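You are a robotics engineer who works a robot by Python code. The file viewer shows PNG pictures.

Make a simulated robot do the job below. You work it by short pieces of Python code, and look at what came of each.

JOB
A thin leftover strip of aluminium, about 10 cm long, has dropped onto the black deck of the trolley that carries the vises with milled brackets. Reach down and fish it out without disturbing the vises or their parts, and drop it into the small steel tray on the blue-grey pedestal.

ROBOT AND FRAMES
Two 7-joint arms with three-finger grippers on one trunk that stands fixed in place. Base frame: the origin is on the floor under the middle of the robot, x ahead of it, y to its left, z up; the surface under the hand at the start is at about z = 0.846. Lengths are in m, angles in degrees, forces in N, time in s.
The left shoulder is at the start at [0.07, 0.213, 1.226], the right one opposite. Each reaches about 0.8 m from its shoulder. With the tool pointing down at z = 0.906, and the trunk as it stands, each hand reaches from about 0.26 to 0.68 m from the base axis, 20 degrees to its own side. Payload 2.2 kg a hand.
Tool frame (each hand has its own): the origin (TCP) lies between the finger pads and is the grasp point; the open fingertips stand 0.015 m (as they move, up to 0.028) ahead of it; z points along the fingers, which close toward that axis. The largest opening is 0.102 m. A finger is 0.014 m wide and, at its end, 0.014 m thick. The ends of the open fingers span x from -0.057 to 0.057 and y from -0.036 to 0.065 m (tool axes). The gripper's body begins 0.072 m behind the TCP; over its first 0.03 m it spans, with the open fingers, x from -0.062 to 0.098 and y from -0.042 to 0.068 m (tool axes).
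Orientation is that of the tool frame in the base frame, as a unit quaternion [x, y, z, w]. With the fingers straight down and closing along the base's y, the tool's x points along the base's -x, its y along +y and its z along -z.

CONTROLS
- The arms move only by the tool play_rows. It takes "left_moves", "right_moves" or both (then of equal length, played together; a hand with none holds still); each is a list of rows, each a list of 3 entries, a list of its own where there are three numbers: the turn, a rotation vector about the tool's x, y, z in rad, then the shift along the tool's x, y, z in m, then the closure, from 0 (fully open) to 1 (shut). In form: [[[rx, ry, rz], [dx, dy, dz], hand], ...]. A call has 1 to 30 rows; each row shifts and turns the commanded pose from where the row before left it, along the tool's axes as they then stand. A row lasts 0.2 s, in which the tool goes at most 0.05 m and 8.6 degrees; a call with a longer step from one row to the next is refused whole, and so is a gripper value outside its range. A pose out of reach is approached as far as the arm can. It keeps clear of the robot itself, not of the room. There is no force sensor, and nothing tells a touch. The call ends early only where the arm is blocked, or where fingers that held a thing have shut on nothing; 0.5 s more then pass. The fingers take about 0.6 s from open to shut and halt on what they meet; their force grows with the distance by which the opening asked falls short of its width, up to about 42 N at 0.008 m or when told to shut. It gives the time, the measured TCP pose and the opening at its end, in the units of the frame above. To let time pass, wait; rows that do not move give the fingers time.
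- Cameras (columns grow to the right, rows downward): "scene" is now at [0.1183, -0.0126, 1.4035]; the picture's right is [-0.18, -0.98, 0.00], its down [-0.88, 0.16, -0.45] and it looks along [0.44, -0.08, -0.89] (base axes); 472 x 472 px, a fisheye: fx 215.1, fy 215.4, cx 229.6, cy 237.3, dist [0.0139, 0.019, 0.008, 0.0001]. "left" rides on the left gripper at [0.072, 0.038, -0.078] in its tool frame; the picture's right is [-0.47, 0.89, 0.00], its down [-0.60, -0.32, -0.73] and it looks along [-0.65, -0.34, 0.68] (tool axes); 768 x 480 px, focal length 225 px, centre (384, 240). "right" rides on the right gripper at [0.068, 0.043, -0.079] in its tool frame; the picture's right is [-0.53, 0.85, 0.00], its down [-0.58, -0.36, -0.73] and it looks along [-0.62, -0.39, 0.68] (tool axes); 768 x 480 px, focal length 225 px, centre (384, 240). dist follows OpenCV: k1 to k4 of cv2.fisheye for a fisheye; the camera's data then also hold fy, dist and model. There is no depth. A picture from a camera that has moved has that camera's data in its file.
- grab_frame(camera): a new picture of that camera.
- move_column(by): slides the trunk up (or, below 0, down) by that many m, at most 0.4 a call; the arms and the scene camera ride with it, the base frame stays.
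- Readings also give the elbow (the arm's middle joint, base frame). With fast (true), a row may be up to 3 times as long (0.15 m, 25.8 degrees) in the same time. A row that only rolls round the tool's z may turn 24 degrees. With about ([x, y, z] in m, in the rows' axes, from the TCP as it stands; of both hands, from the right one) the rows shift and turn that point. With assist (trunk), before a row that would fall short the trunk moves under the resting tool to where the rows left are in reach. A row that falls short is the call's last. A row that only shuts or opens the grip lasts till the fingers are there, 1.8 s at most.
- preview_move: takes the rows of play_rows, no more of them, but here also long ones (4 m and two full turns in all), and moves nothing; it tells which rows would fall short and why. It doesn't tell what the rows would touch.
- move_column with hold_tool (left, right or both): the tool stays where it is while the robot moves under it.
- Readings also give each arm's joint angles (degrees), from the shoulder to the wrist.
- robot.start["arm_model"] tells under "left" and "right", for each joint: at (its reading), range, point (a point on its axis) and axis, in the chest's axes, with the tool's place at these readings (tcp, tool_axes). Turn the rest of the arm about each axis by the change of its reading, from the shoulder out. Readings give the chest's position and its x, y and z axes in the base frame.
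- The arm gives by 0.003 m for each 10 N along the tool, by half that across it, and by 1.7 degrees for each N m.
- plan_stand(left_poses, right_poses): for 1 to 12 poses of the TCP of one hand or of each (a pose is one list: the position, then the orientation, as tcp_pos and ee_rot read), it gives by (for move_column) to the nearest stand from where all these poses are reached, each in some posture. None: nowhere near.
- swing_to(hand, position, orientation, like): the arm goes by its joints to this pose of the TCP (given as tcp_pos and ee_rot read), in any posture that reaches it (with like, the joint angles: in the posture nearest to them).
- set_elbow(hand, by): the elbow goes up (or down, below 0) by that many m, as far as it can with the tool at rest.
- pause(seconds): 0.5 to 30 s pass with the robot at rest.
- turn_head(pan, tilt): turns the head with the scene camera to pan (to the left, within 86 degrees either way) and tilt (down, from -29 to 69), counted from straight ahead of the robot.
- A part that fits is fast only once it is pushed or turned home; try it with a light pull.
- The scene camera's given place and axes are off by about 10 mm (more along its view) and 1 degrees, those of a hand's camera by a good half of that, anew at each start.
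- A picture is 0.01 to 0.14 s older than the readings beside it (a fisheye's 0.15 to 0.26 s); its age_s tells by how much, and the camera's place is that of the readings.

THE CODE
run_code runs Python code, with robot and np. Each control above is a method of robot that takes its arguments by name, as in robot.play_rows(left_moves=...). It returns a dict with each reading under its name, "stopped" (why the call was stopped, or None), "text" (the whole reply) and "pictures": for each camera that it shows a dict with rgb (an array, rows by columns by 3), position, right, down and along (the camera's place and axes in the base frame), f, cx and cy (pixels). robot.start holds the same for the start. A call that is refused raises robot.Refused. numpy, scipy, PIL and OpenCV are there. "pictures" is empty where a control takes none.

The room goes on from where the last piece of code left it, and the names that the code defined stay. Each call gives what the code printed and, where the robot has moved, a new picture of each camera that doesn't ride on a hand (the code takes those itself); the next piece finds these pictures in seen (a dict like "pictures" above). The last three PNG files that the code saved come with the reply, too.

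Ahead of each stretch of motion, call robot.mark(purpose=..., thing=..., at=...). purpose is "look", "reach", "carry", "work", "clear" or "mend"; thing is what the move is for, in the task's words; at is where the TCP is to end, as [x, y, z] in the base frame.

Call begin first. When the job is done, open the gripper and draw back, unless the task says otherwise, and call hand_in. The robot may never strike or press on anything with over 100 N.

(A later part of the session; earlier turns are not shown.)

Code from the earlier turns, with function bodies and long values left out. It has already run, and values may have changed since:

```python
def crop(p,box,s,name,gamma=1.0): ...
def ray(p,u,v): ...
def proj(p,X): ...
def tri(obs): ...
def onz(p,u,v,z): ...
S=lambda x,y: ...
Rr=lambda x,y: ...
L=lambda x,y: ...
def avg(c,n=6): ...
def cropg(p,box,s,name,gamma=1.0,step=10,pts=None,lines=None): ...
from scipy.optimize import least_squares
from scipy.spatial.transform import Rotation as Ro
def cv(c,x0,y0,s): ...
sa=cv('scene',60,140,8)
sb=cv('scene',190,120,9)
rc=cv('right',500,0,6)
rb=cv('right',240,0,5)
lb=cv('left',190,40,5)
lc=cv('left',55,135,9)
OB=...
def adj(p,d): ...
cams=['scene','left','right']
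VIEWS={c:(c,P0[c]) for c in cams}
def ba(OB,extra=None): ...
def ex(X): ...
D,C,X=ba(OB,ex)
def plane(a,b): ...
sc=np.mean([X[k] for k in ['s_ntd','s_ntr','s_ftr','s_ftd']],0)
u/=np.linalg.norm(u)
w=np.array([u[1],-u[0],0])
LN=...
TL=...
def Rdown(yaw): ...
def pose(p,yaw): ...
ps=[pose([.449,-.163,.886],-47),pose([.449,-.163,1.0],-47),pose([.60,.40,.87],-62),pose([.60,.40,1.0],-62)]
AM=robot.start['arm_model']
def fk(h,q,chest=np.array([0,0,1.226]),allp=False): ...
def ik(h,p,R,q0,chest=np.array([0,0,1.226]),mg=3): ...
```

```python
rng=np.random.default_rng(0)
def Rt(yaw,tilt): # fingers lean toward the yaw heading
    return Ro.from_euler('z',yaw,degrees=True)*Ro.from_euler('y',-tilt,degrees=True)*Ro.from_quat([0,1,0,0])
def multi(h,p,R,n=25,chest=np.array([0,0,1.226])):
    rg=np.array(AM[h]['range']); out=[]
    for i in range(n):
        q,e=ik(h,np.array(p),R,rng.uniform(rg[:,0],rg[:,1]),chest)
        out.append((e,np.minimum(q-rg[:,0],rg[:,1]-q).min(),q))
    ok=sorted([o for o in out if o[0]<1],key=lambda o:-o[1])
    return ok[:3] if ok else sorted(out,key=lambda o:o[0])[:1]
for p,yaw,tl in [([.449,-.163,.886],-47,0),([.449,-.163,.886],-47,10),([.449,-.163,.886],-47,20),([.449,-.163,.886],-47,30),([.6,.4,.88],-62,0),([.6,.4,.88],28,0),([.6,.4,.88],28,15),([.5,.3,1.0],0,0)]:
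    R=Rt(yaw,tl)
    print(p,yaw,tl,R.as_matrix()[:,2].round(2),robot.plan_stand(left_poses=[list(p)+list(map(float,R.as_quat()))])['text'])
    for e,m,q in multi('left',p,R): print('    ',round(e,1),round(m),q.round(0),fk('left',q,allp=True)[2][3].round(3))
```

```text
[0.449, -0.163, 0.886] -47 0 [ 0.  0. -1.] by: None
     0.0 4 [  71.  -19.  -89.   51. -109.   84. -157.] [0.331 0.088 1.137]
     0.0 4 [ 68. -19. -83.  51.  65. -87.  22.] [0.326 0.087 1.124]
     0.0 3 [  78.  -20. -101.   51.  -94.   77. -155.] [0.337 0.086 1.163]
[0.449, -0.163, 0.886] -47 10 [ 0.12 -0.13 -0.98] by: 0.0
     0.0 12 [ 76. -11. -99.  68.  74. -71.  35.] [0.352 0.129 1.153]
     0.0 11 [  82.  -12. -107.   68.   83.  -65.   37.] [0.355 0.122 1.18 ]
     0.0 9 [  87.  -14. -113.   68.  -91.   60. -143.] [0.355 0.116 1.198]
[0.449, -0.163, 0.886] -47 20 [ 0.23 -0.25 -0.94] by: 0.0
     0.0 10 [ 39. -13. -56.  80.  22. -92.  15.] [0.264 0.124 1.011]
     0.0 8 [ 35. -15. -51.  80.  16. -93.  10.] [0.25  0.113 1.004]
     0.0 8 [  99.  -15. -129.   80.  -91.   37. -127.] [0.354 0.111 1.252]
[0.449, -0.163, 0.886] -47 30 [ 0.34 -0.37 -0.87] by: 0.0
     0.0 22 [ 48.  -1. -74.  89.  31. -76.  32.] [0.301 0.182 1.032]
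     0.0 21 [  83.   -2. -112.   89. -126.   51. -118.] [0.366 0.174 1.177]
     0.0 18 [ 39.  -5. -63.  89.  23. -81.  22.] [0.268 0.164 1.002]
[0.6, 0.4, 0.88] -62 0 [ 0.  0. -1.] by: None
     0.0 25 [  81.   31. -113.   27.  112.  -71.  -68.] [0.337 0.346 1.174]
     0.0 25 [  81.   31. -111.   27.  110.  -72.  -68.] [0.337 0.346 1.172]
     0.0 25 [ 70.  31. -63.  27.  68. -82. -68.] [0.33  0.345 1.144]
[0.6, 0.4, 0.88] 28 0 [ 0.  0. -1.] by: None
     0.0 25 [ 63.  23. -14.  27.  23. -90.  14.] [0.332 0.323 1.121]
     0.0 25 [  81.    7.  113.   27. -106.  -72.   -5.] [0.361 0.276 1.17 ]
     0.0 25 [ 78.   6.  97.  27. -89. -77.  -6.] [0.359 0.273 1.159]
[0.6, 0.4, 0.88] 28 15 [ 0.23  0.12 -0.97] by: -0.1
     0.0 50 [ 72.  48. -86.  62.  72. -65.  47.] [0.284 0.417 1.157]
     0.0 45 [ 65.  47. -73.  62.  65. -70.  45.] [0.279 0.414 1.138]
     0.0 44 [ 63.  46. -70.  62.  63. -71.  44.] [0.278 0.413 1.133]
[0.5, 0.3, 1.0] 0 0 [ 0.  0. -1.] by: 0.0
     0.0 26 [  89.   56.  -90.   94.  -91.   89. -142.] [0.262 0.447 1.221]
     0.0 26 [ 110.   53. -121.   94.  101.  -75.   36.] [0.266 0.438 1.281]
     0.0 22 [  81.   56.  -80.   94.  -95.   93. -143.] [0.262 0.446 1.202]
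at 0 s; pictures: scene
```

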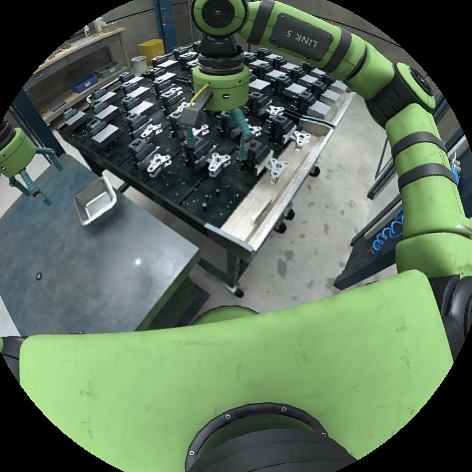

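```python
state=dict(robot.start)
def cur(h): return np.array(state[h+'_tcp_pos']),Ro.from_quat(state[h+'_ee_rot'])
def rows_between(p0,R0,p1,R1,g0,g1,n=None,ds=.04,da=7.5):
    rv=(R0.inv()*R1).as_rotvec(); p0=np.array(p0,float);p1=np.array(p1,float)
    if n is None: n=int(max(1,np.ceil(np.linalg.norm(p1-p0)/ds),np.ceil(np.degrees(np.linalg.norm(rv))/da)))
    rows=[]
    for i in range(n):
        R=R0*Ro.from_rotvec(rv*i/n)
        rows.append([list(map(float,rv/n)),list(map(float,R.inv().apply((p1-p0)/n))),float(g0+(g1-g0)*(i+1)/n)])
    return rows
Rg=Rt(-47,13); zg=Rg.as_matrix()[:,2]
pg=np.array([.449,-.163,.886]); ppre=pg-zg*.13; print(ppre)
rows=rows_between(*cur('left'),ppre,Rg,0,.5)+rows_between(ppre,Rg,pg,Rg,.5,.5)
print(robot.preview_move(left_moves=rows)['text'])
rr=rows_between(*cur('right'),[.38,-.42,1.152],cur('right')[1],0,0,n=len(rows))
print(robot.preview_move(left_moves=rows,right_moves=rr)['text'])
q0=np.array(AM['left']['at'])
for seed in ([80,-5,-90,75,70,-75,35],[100,-8,-115,75,90,-60,40],[110,-12,-135,75,110,-50,40]):
    q1,e=ik('left',ppre,Rg,np.array(seed,float)); print(q1.round(0),e)
    for t in np.linspace(0,1,9):
        T,R,pts=fk('left',q0+(q1-q0)*t,allp=True); print('   ',T.round(3),R[:,2].round(2),pts[3].round(2))
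```

```text
[ 0.42905589 -0.14161256  1.01266811]
left hand would fall short: row 8, 9, 10, 11, 12, 13, 14, 15, 16, 17 (row 8: joint 1, 2 at its end (1 is at the shoulder); short by 0.029 m and 3.0 degrees; another posture of the arm reaches the last pose; with assist the robot looks for a place from which the rows are in reach)
left hand would fall short: row 8, 9, 10, 11, 12, 13, 14, 15, 16, 17 (row 8: joint 1, 2 at its end (1 is at the shoulder); short by 0.029 m and 3.0 degrees; another posture of the arm reaches the last pose; with assist the robot looks for a place from which the rows are in reach)
[ 85.  -2. -86.  88.  76. -84.  43.] 6.952857773477297e-05
    [0.445 0.36  1.128] [ 0.  0. -1.] [0.18 0.45 1.37]
    [0.417 0.438 1.099] [ 0.07 -0.11 -0.99] [0.12 0.5  1.32]
    [0.401 0.452 1.035] [ 0.1  -0.27 -0.96] [0.1  0.51 1.24]
    [0.414 0.399 0.969] [ 0.09 -0.44 -0.89] [0.11 0.51 1.16]
    [0.446 0.295 0.931] [ 0.03 -0.57 -0.82] [0.17 0.47 1.1 ]
    [0.474 0.164 0.932] [-0.07 -0.6  -0.8 ] [0.24 0.41 1.07]
    [0.477 0.035 0.96 ] [-0.13 -0.53 -0.84] [0.31 0.34 1.09]
    [ 0.456 -0.071  0.992] [-0.07 -0.36 -0.93] [0.36 0.26 1.14]
    [ 0.429 -0.142  1.013] [ 0.15 -0.16 -0.97] [0.37 0.17 1.2 ]
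[ 105.   -5. -107.   88.   97.  -63.   45.] 5.795224613212114e-05
    [0.445 0.36  1.128] [ 0.  0. -1.] [0.18 0.45 1.37]
    [0.421 0.433 1.101] [ 0.11 -0.17 -0.98] [0.12 0.5  1.32]
    [0.416 0.433 1.04 ] [ 0.18 -0.37 -0.91] [0.1  0.51 1.24]
    [0.443 0.359 0.986] [ 0.19 -0.57 -0.8 ] [0.12 0.5  1.16]
    [0.48  0.233 0.969] [ 0.1  -0.71 -0.69] [0.19 0.46 1.11]
    [0.494 0.089 0.99 ] [-0.04 -0.75 -0.66] [0.27 0.4  1.1 ]
    [ 0.472 -0.036  1.017] [-0.14 -0.65 -0.75] [0.34 0.33 1.14]
    [ 0.437 -0.116  1.023] [-0.09 -0.44 -0.89] [0.37 0.24 1.22]
    [ 0.429 -0.142  1.013] [ 0.15 -0.16 -0.97] [0.36 0.16 1.3 ]
[ 118.  -10. -121.   88.  114.  -49.   40.] 5.7303039021127926e-05
    [0.445 0.36  1.128] [ 0.  0. -1.] [0.18 0.45 1.37]
    [0.424 0.427 1.101] [ 0.13 -0.21 -0.97] [0.12 0.5  1.31]
    [0.427 0.414 1.043] [ 0.23 -0.46 -0.86] [0.1  0.51 1.23]
    [0.463 0.322 1.   ] [ 0.23 -0.68 -0.69] [0.13 0.5  1.15]
    [0.497 0.179 1.003] [ 0.12 -0.82 -0.56] [0.21 0.45 1.11]
    [0.492 0.026 1.035] [-0.07 -0.84 -0.53] [0.3  0.39 1.12]
    [ 0.448 -0.093  1.054] [-0.2  -0.72 -0.67] [0.36 0.31 1.18]
    [ 0.41  -0.15   1.037] [-0.14 -0.48 -0.87] [0.37 0.22 1.27]
    [ 0.429 -0.142  1.013] [ 0.15 -0.16 -0.97] [0.33 0.13 1.35]
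at 0 s; pictures: scene
```

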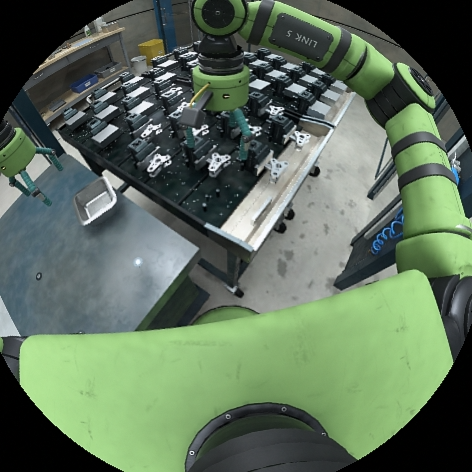

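```python
def rows_from(poses,gs):
    rows=[]
    for (p0,R0),(p1,R1),g in zip(poses[:-1],poses[1:],gs):
        rows.append([list(map(float,(R0.inv()*R1).as_rotvec())),list(map(float,R0.inv().apply(np.array(p1)-np.array(p0)))),float(g)])
    return rows
def ease(n):
    wt=np.ones(n); 
    if n>2: wt[0]=wt[-1]=.5
    return np.r_[0,np.cumsum(wt)]/wt.sum()
def line(p0,R0,p1,R1,n):
    rv=(R0.inv()*R1).as_rotvec()
    return [(np.array(p0)+(np.array(p1)-p0)*t,R0*Ro.from_rotvec(rv*t)) for t in ease(n)]
def upd(r):
    state.update({k:v for k,v in r.items() if k!='pictures'}); print(r['text'])
pr=[.38,-.42,1.152]
rr=rows_from(line(*cur('right'),pr,cur('right')[1],9),[0]*9)
t=robot.preview_move(right_moves=rr)['text']; print(t)
if 'fall short' not in t or 'no row' in t.lower():
    robot.mark(purpose='clear',thing='room over the aluminium strip for the left hand',at=pr)
    upd(robot.play_rows(right_moves=rr))
```

```text
every row is in reach
time_s: 2.5
left_tcp_pos: [0.4455, 0.3591, 1.129]
left_ee_rot: [-0.001, 1.0, -0.001, 0.0]
left_opening: 0.1001
left_joint angles: [-30.2, 124.3, 30.3, 99.5, 118.3, -81.2, 25.0]
left_elbow: [0.1841, 0.4555, 1.3728]
right_tcp_pos: [0.3776, -0.4198, 1.1534]
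right_ee_rot: [0.0, 1.0, 0.001, 0.0]
right_opening: 0.0996
right_joint angles: [106.5, 81.5, -81.3, 105.7, -80.2, 113.2, -153.7]
right_elbow: [0.1395, -0.5044, 1.2522]
right joints allow a turn about the tool's z of: [320.0, -10.0]
trunk travel left (down, up): [-0.764, 0.176]
chest position: [-0.0, 0.0001, 1.2259]
chest axes: [[1.0, -0.0001, -0.0002], [0.0001, 1.0, -0.0002], [0.0002, 0.0002, 1.0]]
head pan, tilt: [-10.4, 63.4]
at 2 s; pictures: scene
```

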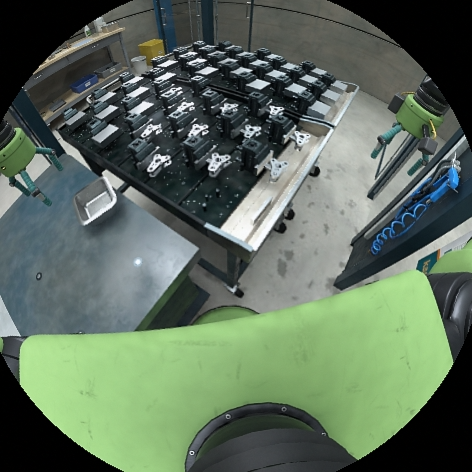

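```python
P1={c:avg(c,4) for c in ['scene','right']}
crop(P1['scene'],(40,30,370,270),5,'a.png',0.75)
crop(P1['right'],(0,0,768,480),2,'b.png',1)
print('vise top',tri([(C['scene'],*sb(565,222)[1:]),(C['right'],*rb(705,1228)[1:])]))
Rg=Rt(-47,13); zg=Rg.as_matrix()[:,2]
for dd in (.14,.17):
  ppre=pg-zg*dd; print(ppre)
  for seed in ([100,-8,-115,75,90,-60,40],):
    q1,e=ik('left',ppre,Rg,np.array(seed,float)); print(q1.round(0),e)
    for t in np.linspace(0,1,9):
        T,R,pts=fk('left',q0+(q1-q0)*t,allp=True); print('   ',T.round(3),R[:,2].round(2),pts[3].round(2))
for tl in (5,8,10,13):
    R=Rt(-47,tl); print(tl,robot.plan_stand(left_poses=[[.449,-.163,.88]+list(map(float,R.as_quat()))])['text'])
for yaw,tl in ((28,8),(28,10),(28,13),(28,18),(0,13)):
    R=Rt(yaw,tl); print(yaw,tl,[robot.plan_stand(left_poses=[[.60,.392,z]+list(map(float,R.as_quat()))])['text'] for z in (.865,.90,.97)], ik('left',np.array([.6,.392,.865]),R,np.array([72.,48,-86,62,72,-65,47]))[0].round(0))
```

```text
vise top (array([ 0.6329, -0.1722,  0.9572]), [0.0008, 0.0008])
[ 0.42752172 -0.13996737  1.02241181]
[ 106.   -4. -106.   89.   98.  -64.   45.] 5.990790421980627e-05
    [0.445 0.36  1.128] [ 0.  0. -1.] [0.18 0.45 1.37]
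    [0.421 0.432 1.103] [ 0.11 -0.17 -0.98] [0.12 0.5  1.32]
    [0.417 0.431 1.044] [ 0.18 -0.37 -0.91] [0.1  0.51 1.24]
    [0.444 0.359 0.991] [ 0.19 -0.57 -0.8 ] [0.12 0.5  1.16]
    [0.481 0.234 0.977] [ 0.11 -0.72 -0.69] [0.19 0.47 1.11]
    [0.495 0.091 0.999] [-0.03 -0.75 -0.66] [0.27 0.41 1.11]
    [ 0.472 -0.034  1.027] [-0.13 -0.65 -0.74] [0.34 0.33 1.15]
    [ 0.436 -0.114  1.034] [-0.09 -0.44 -0.89] [0.37 0.25 1.22]
    [ 0.428 -0.14   1.022] [ 0.15 -0.16 -0.97] [0.36 0.16 1.3 ]
[ 0.42291924 -0.13503181  1.05164291]
[ 109.   -3. -104.   91.  100.  -66.   44.] 6.486193858384517e-05
    [0.445 0.36  1.128] [ 0.  0. -1.] [0.18 0.45 1.37]
    [0.421 0.429 1.107] [ 0.11 -0.17 -0.98] [0.12 0.5  1.32]
    [0.418 0.428 1.054] [ 0.19 -0.38 -0.91] [0.1  0.51 1.24]
    [0.446 0.357 1.008] [ 0.2  -0.58 -0.79] [0.12 0.5  1.16]
    [0.483 0.236 0.999] [ 0.12 -0.72 -0.68] [0.19 0.47 1.12]
    [0.497 0.096 1.025] [-0.02 -0.76 -0.65] [0.27 0.41 1.12]
    [ 0.473 -0.028  1.056] [-0.13 -0.66 -0.74] [0.34 0.34 1.16]
    [ 0.435 -0.108  1.064] [-0.09 -0.45 -0.89] [0.37 0.25 1.24]
    [ 0.423 -0.135  1.052] [ 0.15 -0.16 -0.97] [0.36 0.17 1.32]
5 by: -0.1
8 by: -0.1
10 by: -0.1
13 by: -0.1
28 8 ['by: -0.1', 'by: -0.1', 'by: 0.0'] [ 71.  41. -84.  50.  78. -69.  38.]
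28 10 ['by: -0.1', 'by: -0.1', 'by: 0.0'] [ 71.  43. -85.  53.  77. -68.  41.]
28 13 ['by: -0.1', 'by: -0.1', 'by: 0.0'] [ 71.  45. -86.  58.  74. -65.  45.]
28 18 ['by: -0.1', 'by: -0.1', 'by: 0.0'] [ 70.  48. -87.  66.  68. -62.  52.]
0 13 ['by: -0.1', 'by: -0.1', 'by: 0.0'] [ 69.  47. -84.  57.  80. -62.  12.]
at 2 s; pictures: scene, a.png, b.png
```

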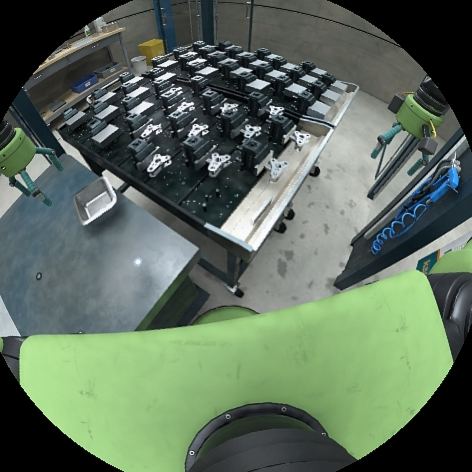

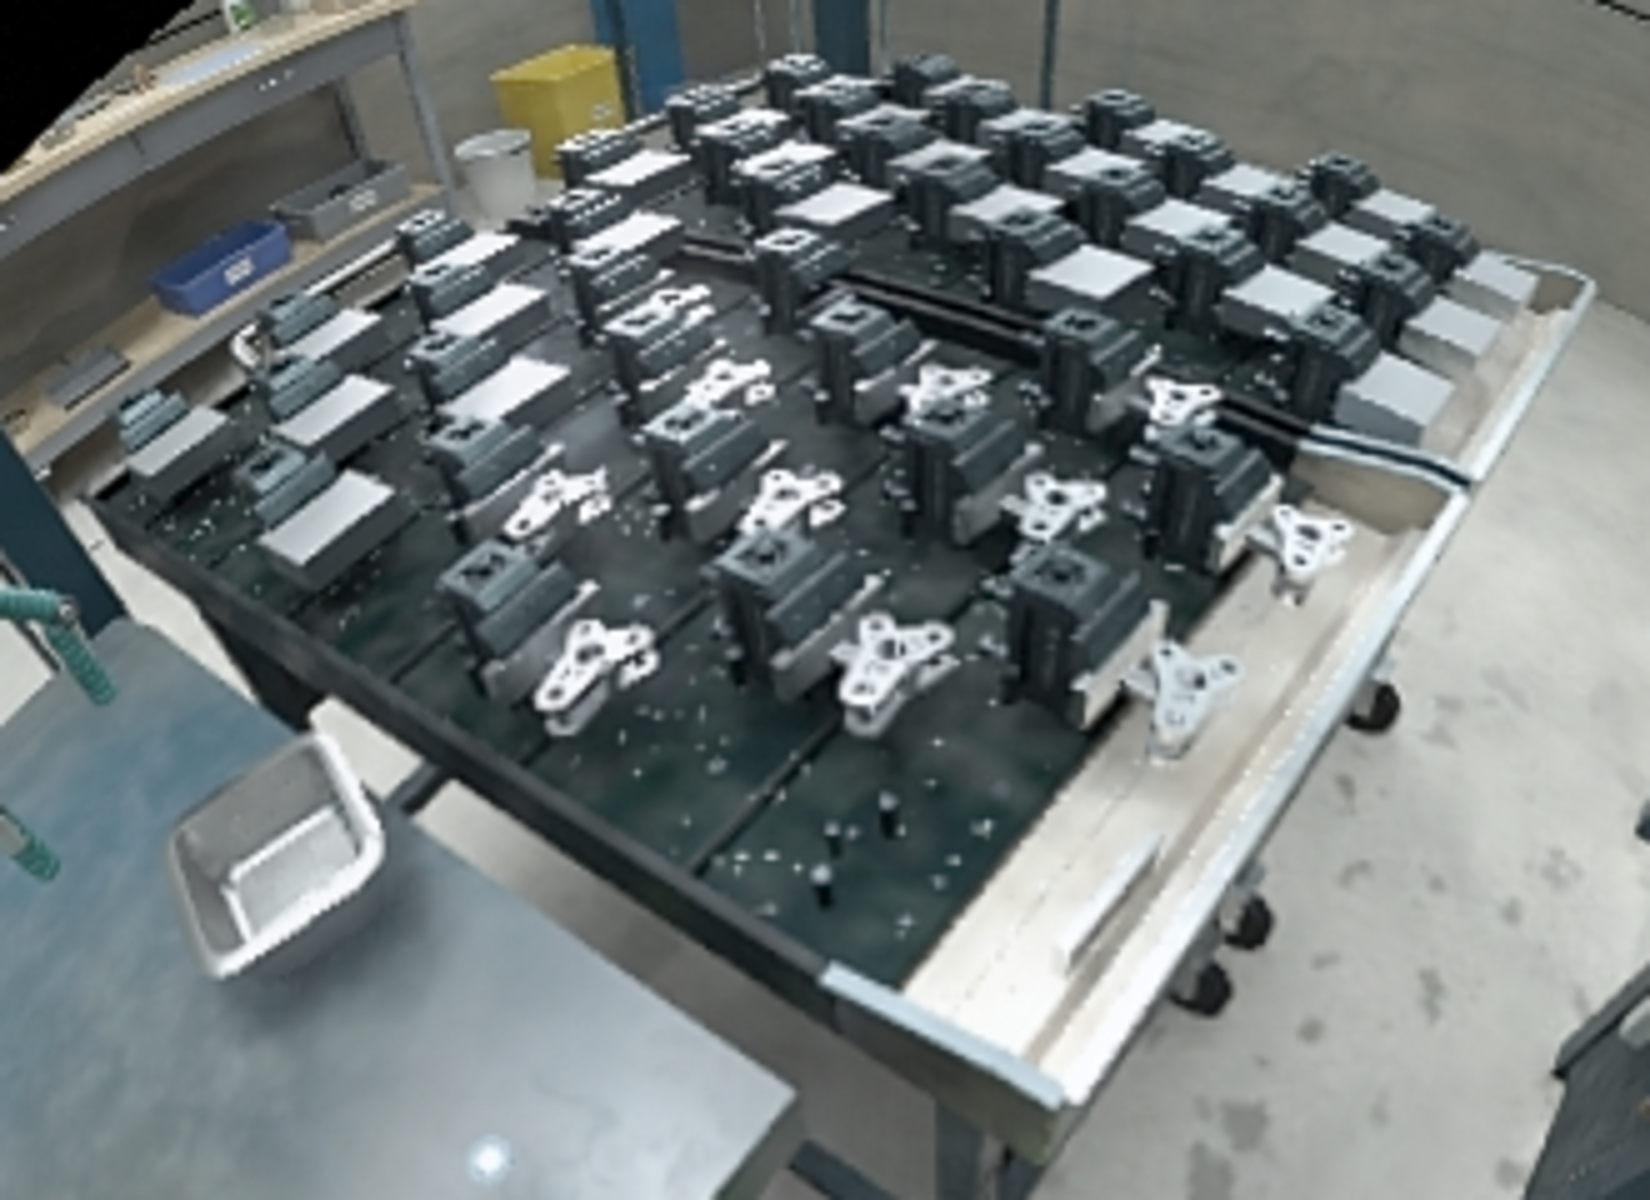

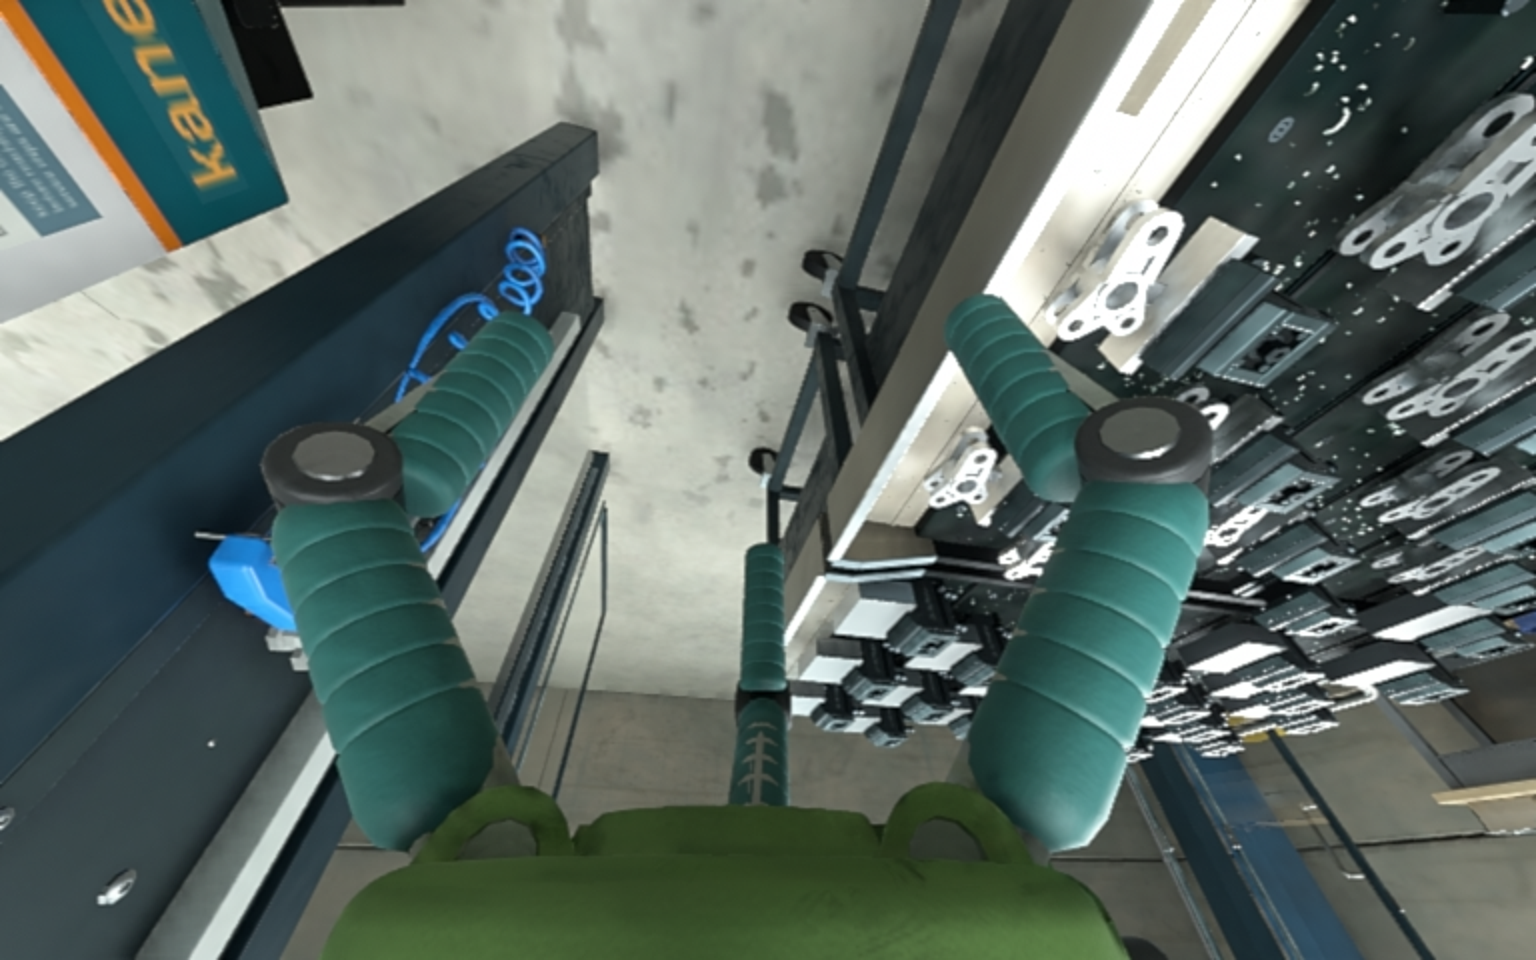

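```python
Rg=Rt(-47,10); zg=Rg.as_matrix()[:,2]
pg=np.array([sc[0],sc[1],.886])+w*.004
ppre=pg-zg*.165
q1,e=ik('left',ppre,Rg,np.array([100,-8,-115,75,90,-60,40.])); print(ppre,q1.round(0))
robot.mark(purpose='reach',thing='aluminium strip',at=list(map(float,ppre)))
upd(robot.swing_to(hand='left',position=list(map(float,ppre)),orientation=list(map(float,Rg.as_quat())),like=list(map(float,q1))))
P2={c:avg(c,4) for c in ['left']}
crop(P2['left'],(0,0,768,480),2,'a.png',1)
print({k:v for k,v in P2['left'].items() if k!='rgb'})
```

```text
[ 0.42637936 -0.14526981  1.04849328] [ 108.   -6. -103.   84.  103.  -70.   41.]
time_s: 7.3
left_tcp_pos: [0.4261, -0.146, 1.0493]
left_ee_rot: [0.396, 0.914, -0.037, 0.08]
left_opening: 0.1001
left_joint angles: [105.2, -5.4, -100.5, 84.3, 99.9, -72.1, 41.6]
left_elbow: [0.358, 0.1578, 1.2965]
right_tcp_pos: [0.3776, -0.4201, 1.1535]
right_ee_rot: [0.0, 1.0, 0.0, 0.0]
right_opening: 0.0996
right_joint angles: [107.5, 81.4, -82.3, 105.6, -80.1, 113.3, -153.5]
right_elbow: [0.1367, -0.5047, 1.25]
trunk travel left (down, up): [-0.764, 0.176]
chest position: [-0.0006, -0.0002, 1.226]
chest axes: [[1.0, 0.0, 0.0002], [0.0, 1.0, 0.0003], [-0.0002, -0.0003, 1.0]]
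head pan, tilt: [-10.5, 63.4]
{'position': array([ 0.397 , -0.0586,  1.1118]), 'right': array([0.9594, 0.2708, 0.0783]), 'down': array([ 0.0883, -0.5526,  0.8288]), 'along': array([ 0.2677, -0.7883, -0.5541]), 'f': 225.0, 'cx': 384.0, 'cy': 240.0, 'age_s': 0.029}
at 7 s; pictures: scene, a.png
```

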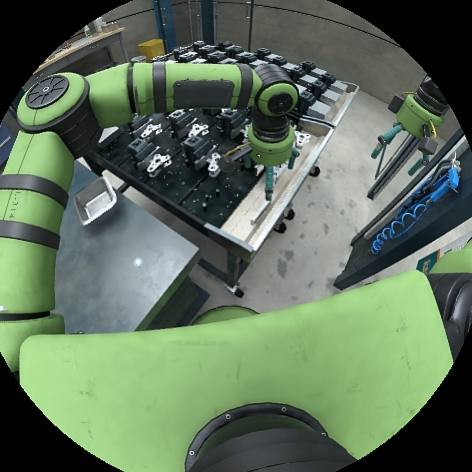

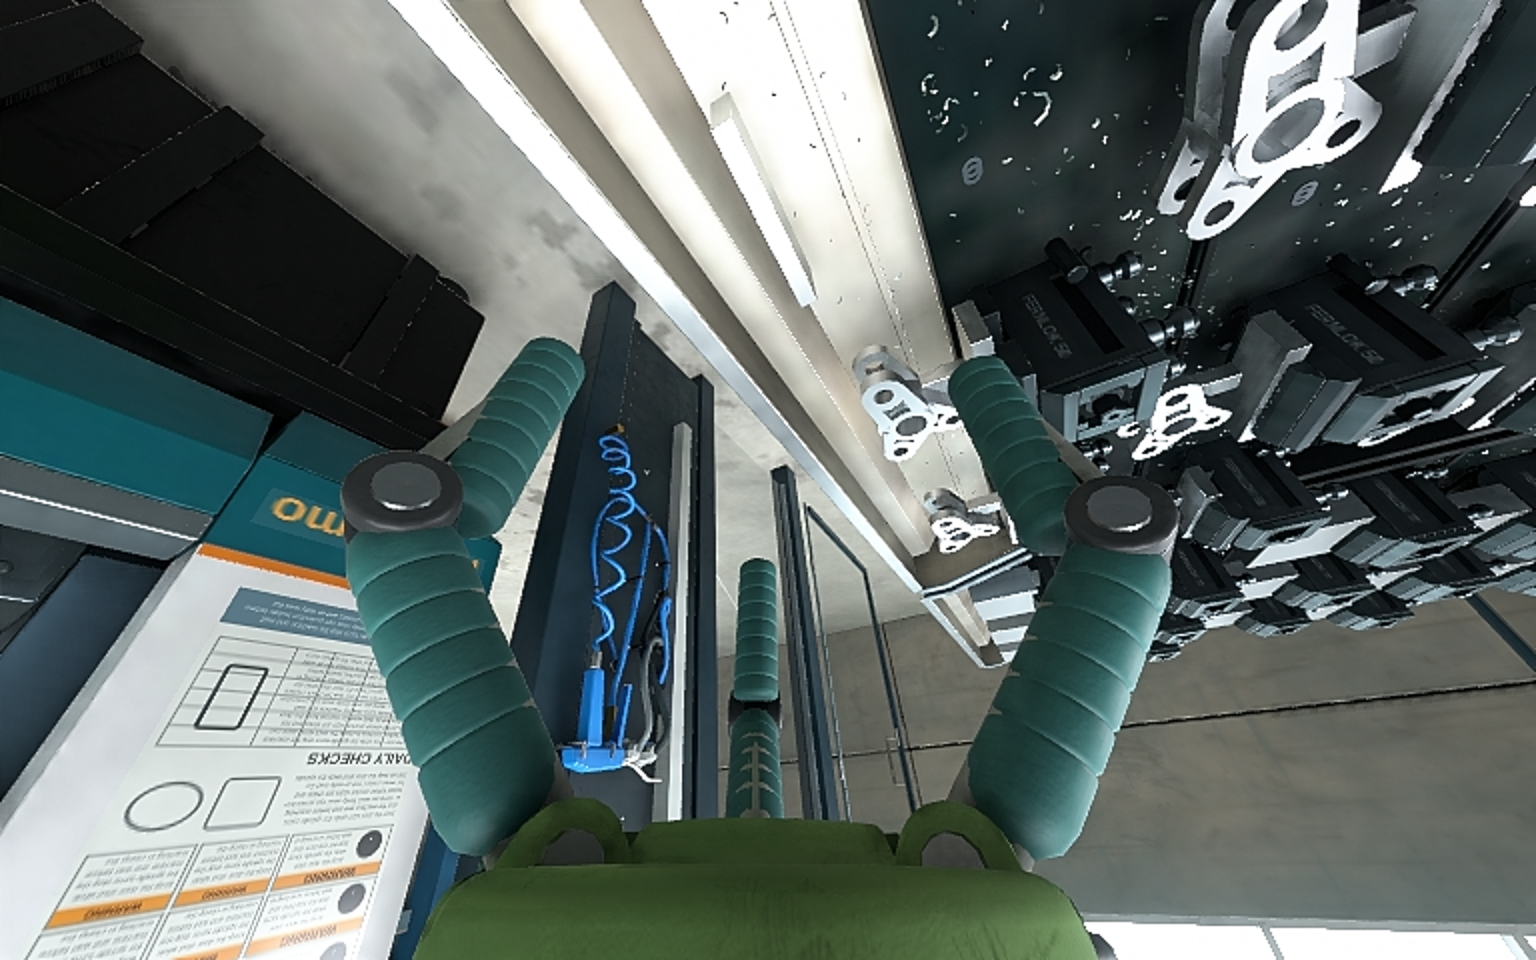

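```python
cropg(P2['left'],(320,30,520,290),6,'a.png',2.0)
cropg(P2['left'],(540,0,740,140),6,'b.png',1.0)
cropg(P1['right'],(440,0,768,270),5,'c.png',1.5)
```

```text
at 7 s; pictures: a.png, b.png, c.png
```

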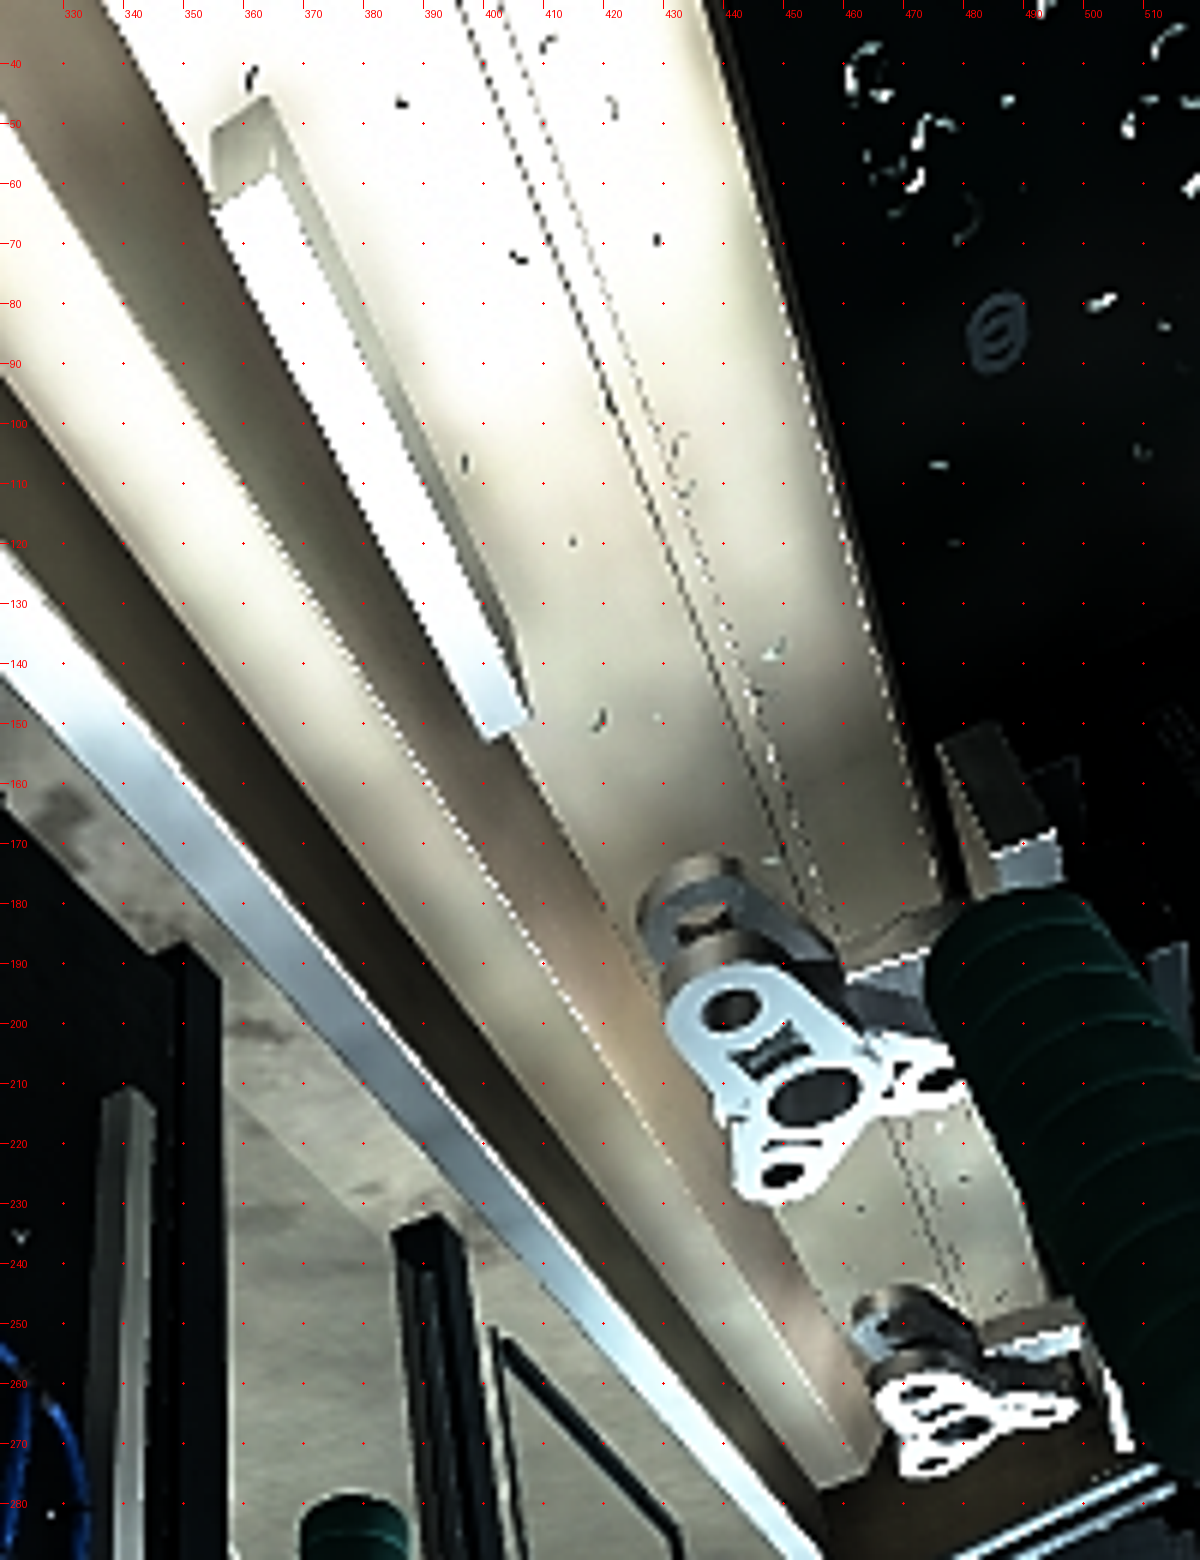

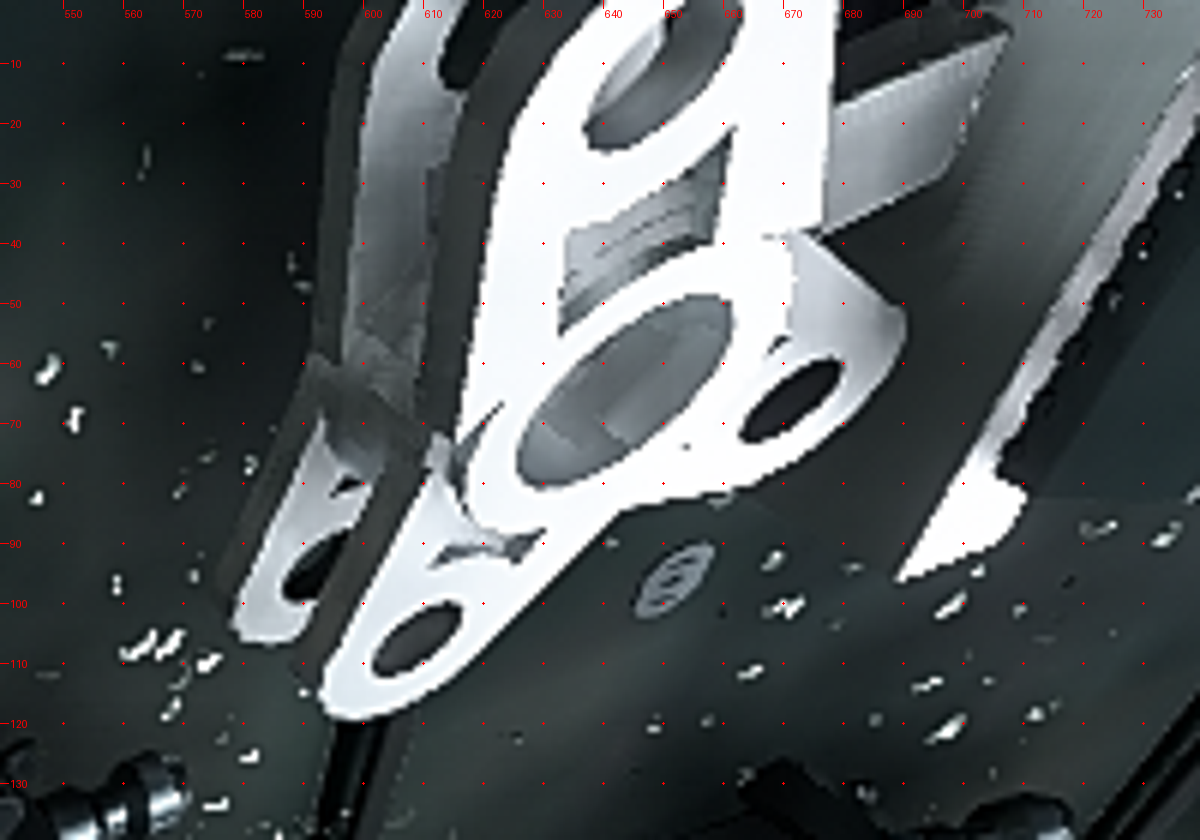

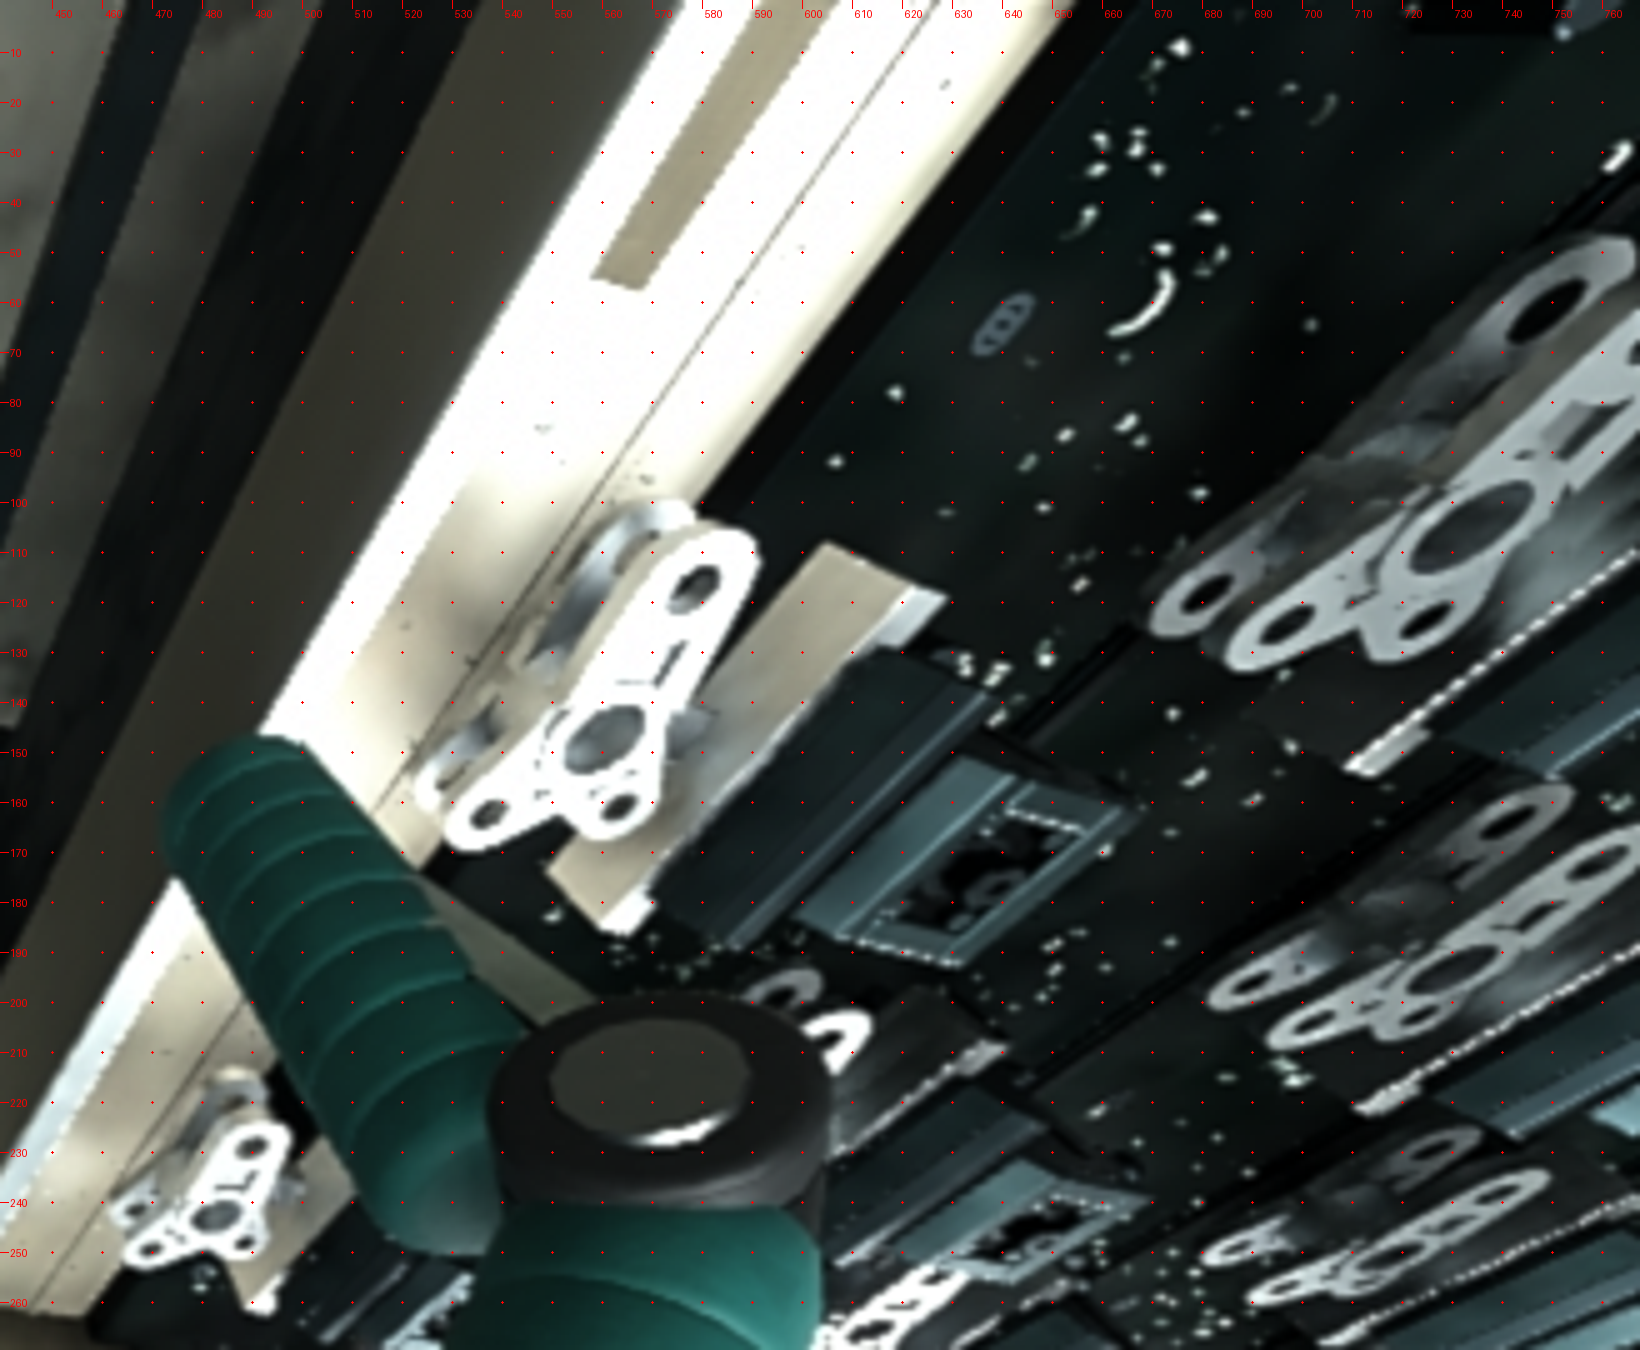

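```python
VIEWS['left2']=('left',P2['left']); VIEWS['right1']=('right',P1['right'])
l2=cv('left2',320,30,6); l2b=cv('left2',540,0,6); r1=cv('right1',440,0,5)
add={'s_ntd':[l2(274,170)],'s_ntr':[l2(210,209)],'s_nbd':[l2(269,94)],'s_ftr':[l2(486,743),r1(646,291)],'s_ftd':[l2(533,719)],
'C1':[l2(731,1010),r1(694,589)],'C2':[l2(815,1097),r1(605,739)],'C3':[r1(620,808)],'C4':[l2(782,1174),r1(486,815)],
'D1':[l2(917,1392),r1(252,1146)],'D2':[l2(962,1428),r1(215,1216)],'D3':[l2(1043,1408),r1(245,1243)],'D4':[l2(929,1464),r1(150,1250)],
'B2':[l2b(625,392),r1(1473,527)],'B3':[l2b(791,401),r1(1425,622)],'B4':[l2b(416,640),r1(1288,625)]}
for k,v in add.items(): OB[k]=OB[k]+v
OB['mark']=[l2(997,333),r1(1002,324),rb(698,833)]
OB['s_fbr']=[r1(590,277)]
fbr=OB.pop('s_fbr')
def ba(OB,extra=None,show=None):
    names=list(OB); vs=list(VIEWS); nv=len(vs)
    X0=np.array([tri([(VIEWS[c][1],u,v) for c,u,v in OB[n]])[0] for n in names])
    sig={'scene':[np.radians(.7)]*3+[.007,.007,.012],'left':[np.radians(.45)]*3+[.004,.004,.006],'right':[np.radians(.45)]*3+[.004,.004,.006]}
    sv=np.array([np.radians(.1)]*3+[.0006]*3); o=18+6*nv
    def un(x):
        D={c:x[6*i:6*i+6] for i,c in enumerate(cams)}; E=x[18:o].reshape(-1,6)
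        return D,E,{k:adj(VIEWS[k][1],D[VIEWS[k][0]]+e) for k,e in zip(vs,E)},dict(zip(names,x[o:].reshape(-1,3)))
    def f(x):
        D,E,C,X=un(x); r=[]
        for n in names:
            for c,u,v in OB[n]: r+=list((proj(C[c],X[n])[0]-[u,v])/.45)
        for c in cams: r+=list(D[c]/sig[c])
        r+=list((E/sv).ravel())
        if extra: r+=extra(X)
        return np.array(r)
    s=least_squares(f,np.r_[np.zeros(o),X0.ravel()],loss='soft_l1',f_scale=2,x_scale='jac')
    D,E,C,X=un(s.x)
    cov=np.linalg.inv(s.jac.T@s.jac); sd=np.sqrt(np.diag(cov))[o:].reshape(-1,3)
    for c in cams: print(c,np.degrees(D[c][:3]).round(2),D[c][3:].round(4))
    for n,e in zip(names,sd):
        if show is None or show(n): print(n,X[n].round(4),(e*1000).round(1),[round(float(np.linalg.norm(proj(C[c],X[n])[0]-[u,v])),1) for c,u,v in OB[n]])
    return D,C,X
D,C,X=ba(OB,ex)
rows=rows_from(line(*cur('left'),pg-[0,0,.006],Rg,6),[.5]*6)
print(robot.preview_move(left_moves=rows)['text'])
```

```text
scene [-0.92  0.34 -0.38] [-0.0062  0.0032 -0.0004]
left [-0.16  0.04 -0.12] [-0.0001 -0.0026 -0.0038]
right [-0.    0.08  0.1 ] [-0.001   0.0031  0.0037]
A1 [0.63   0.154  0.9213] [3.1 2.5 4.1] [0.1, 0.1, 0.2]
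A2 [0.6626 0.1324 0.9218] [3.2 2.6 4.1] [0.3, 0.2, 0.3]
A3 [0.6939 0.1379 0.916 ] [3.4 2.7 4.2] [0.4, 0.2, 0.2]
A4 [0.6703 0.1029 0.9208] [3.3 2.7 4.1] [0.7, 0.3, 0.4]
B1 [ 0.5857 -0.0409  0.9226] [2.9 2.7 4. ] [0.4, 0.1, 0.2]
B2 [ 0.6192 -0.0621  0.9218] [2.9 2.7 3.9] [0.3, 0.6, 0.1, 0.1, 0.2]
B3 [ 0.6504 -0.0572  0.916 ] [3.  2.8 3.9] [0.2, 0.3, 0.2, 0.2, 0.2]
B4 [ 0.6279 -0.0918  0.9201] [2.8 2.8 3.9] [0.1, 0.5, 0.2, 0.1, 0.0]
C1 [ 0.5327 -0.2246  0.9218] [2.5 2.7 3.7] [0.0, 0.2, 0.1, 0.0]
C2 [ 0.5653 -0.2458  0.9219] [2.6 2.8 3.8] [0.4, 0.2, 0.1, 0.1]
C3 [ 0.5959 -0.2406  0.9167] [2.8 2.9 3.9] [0.2, 0.2, 0.2]
C4 [ 0.5743 -0.2758  0.9198] [2.7 2.8 3.8] [0.2, 0.4, 0.2, 0.1]
D1 [ 0.6748 -0.3677  0.9227] [3.1 3.1 4.1] [0.1, 0.1, 0.1, 0.1]
D2 [ 0.7083 -0.39    0.9218] [3.3 3.2 4.1] [0.4, 0.1, 0.2, 0.0]
D3 [ 0.7387 -0.3838  0.9168] [3.5 3.3 4.2] [0.2, 0.2, 0.4, 0.1]
D4 [ 0.716  -0.4189  0.9212] [3.4 3.3 4.2] [0.1, 0.2, 0.3, 0.0]
bolt1 [4.784e-01 4.000e-04 8.864e-01] [2.9 2.5 5.8] [0.1, 0.1]
bolt2 [ 0.5253 -0.0458  0.884 ] [3.7 2.7 6.6] [0.1, 0.0]
bolt3 [ 0.5139 -0.0102  0.8798] [3.5 2.5 6.4] [0.1, 0.0]
dot1 [ 0.4551 -0.045   0.8574] [2.7 2.5 5.7] [0.0, 0.0]
dot2 [ 0.4795 -0.0693  0.8574] [2.9 2.7 6. ] [0.1, 0.0]
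rimo [0.41   0.0102 0.8825] [2.3 2.3 3.9] [0.3, 0.1, 0.1]
rimi [4.197e-01 8.000e-04 8.828e-01] [2.3 2.4 3.9] [0.5, 0.2, 0.1]
seam [ 0.3388 -0.0792  0.9094] [2.1 2.4 3.9] [0.1, 0.1]
rimc [ 0.3031 -0.098   0.9071] [2.  2.7 3.9] [0.0, 0.0]
ped [0.3831 0.0363 0.7977] [2.3 2.6 4.3] [0.1, 0.1]
washer [0.3702 0.2359 0.7987] [2.4 2.2 4.4] [0.1, 0.0]
s_ntd [ 0.4185 -0.1271  0.8672] [2.3 2.5 4. ] [0.5, 0.2, 0.5, 0.3]
s_ntr [ 0.4106 -0.1331  0.8706] [2.3 2.5 3.8] [0.5, 0.1, 0.4, 0.3]
s_nbd [ 0.4186 -0.1268  0.8368] [2.3 2.5 4.1] [0.4, 0.0, 0.3]
s_ftr [ 0.4808 -0.2092  0.8708] [2.5 2.7 3.7] [0.5, 0.4, 0.3, 0.2]
s_ftd [ 0.4891 -0.2034  0.8677] [2.6 2.9 4.1] [0.4, 0.6, 0.3]
mark [ 0.5464 -0.1218  0.8556] [2.6 2.7 3.9] [0.1, 0.1, 0.1]
every row is in reach
at 7 s; pictures: scene
```

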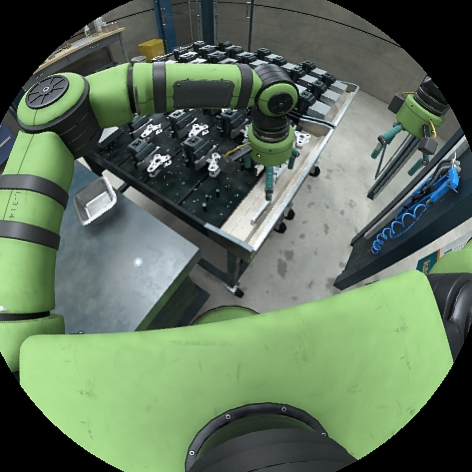

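```python
sc=np.mean([X[k] for k in ['s_ntd','s_ntr','s_ftr','s_ftd']],0)
u=(X['s_ftr']+X['s_ftd']-X['s_ntd']-X['s_ntr'])/2; yaw=np.degrees(np.arctan2(u[1],u[0])); print(sc,yaw); u[2]=0;u/=np.linalg.norm(u); w=np.array([u[1],-u[0],0])
ST2=cur('left')
Rg=Rt(yaw,10); zg=Rg.as_matrix()[:,2]
tip=sc+w*.003-[0,0,.016]; pg=tip-zg*.028
p3=pg-zg*.04
rows=rows_from(line(*cur('left'),p3,Rg,5),[.15,.35,.55,.55,.55])
robot.mark(purpose='reach',thing='aluminium strip',at=list(map(float,pg)))
upd(robot.play_rows(left_moves=rows))
P3={c:avg(c,4) for c in ['left','scene','right']}; ST3=cur('left')
def fingers(st,op,ztip,n=16):
    p,R=st; Ls=[]
    for a in (90,210,330):
        c=(op/2+.007)*np.array([np.cos(np.radians(a)),np.sin(np.radians(a)),0])
        for z in (ztip,ztip-.02):
            ring=[p+R.apply(c+[.007*np.cos(t),.007*np.sin(t),z]) for t in np.linspace(0,2*np.pi,n)]
            Ls+=list(zip(ring[:-1],ring[1:]))
    return Ls
def strip_lines():
    k=[X[n] for n in ['s_ntd','s_ntr','s_ftr','s_ftd','s_ntd','s_nbd']]; return list(zip(k[:-1],k[1:]))
cropg(adj(P3['left'],D['left']),(230,40,560,400),4,'a.png',1.2,lines=fingers(ST3,state['left_opening'],.027)+strip_lines())
cropg(adj(P2['left'],D['left']),(200,140,580,400),4,'b.png',1.,lines=fingers(ST2,.1001,.015)+strip_lines())
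cropg(adj(P3['scene'],D['scene']),(200,130,320,260),9,'c.png',1.2)
```

```text
[ 0.44976498 -0.16818599  0.86905568] -47.27134896995309
time_s: 8.8
left_tcp_pos: [0.4411, -0.1592, 0.9186]
left_ee_rot: [0.4, 0.912, -0.033, 0.079]
left_opening: 0.044
left_joint angles: [91.3, -11.9, -111.2, 73.8, 90.7, -62.2, 39.5]
left_elbow: [0.3601, 0.1269, 1.2211]
right_tcp_pos: [0.378, -0.4197, 1.1536]
right_ee_rot: [0.0, 1.0, 0.0, 0.0]
right_opening: 0.0996
right_joint angles: [107.5, 81.4, -82.3, 105.6, -80.1, 113.3, -153.5]
right_elbow: [0.1382, -0.5062, 1.2524]
left joints allow a turn about the tool's z of: [210.0, -130.0]
trunk travel left (down, up): [-0.764, 0.176]
chest position: [-0.0003, 0.0001, 1.2262]
chest axes: [[1.0, 0.0, -0.0001], [0.0, 1.0, 0.0], [0.0001, 0.0, 1.0]]
head pan, tilt: [-10.4, 63.4]
at 9 s; pictures: scene, a.png, b.png, c.png
```

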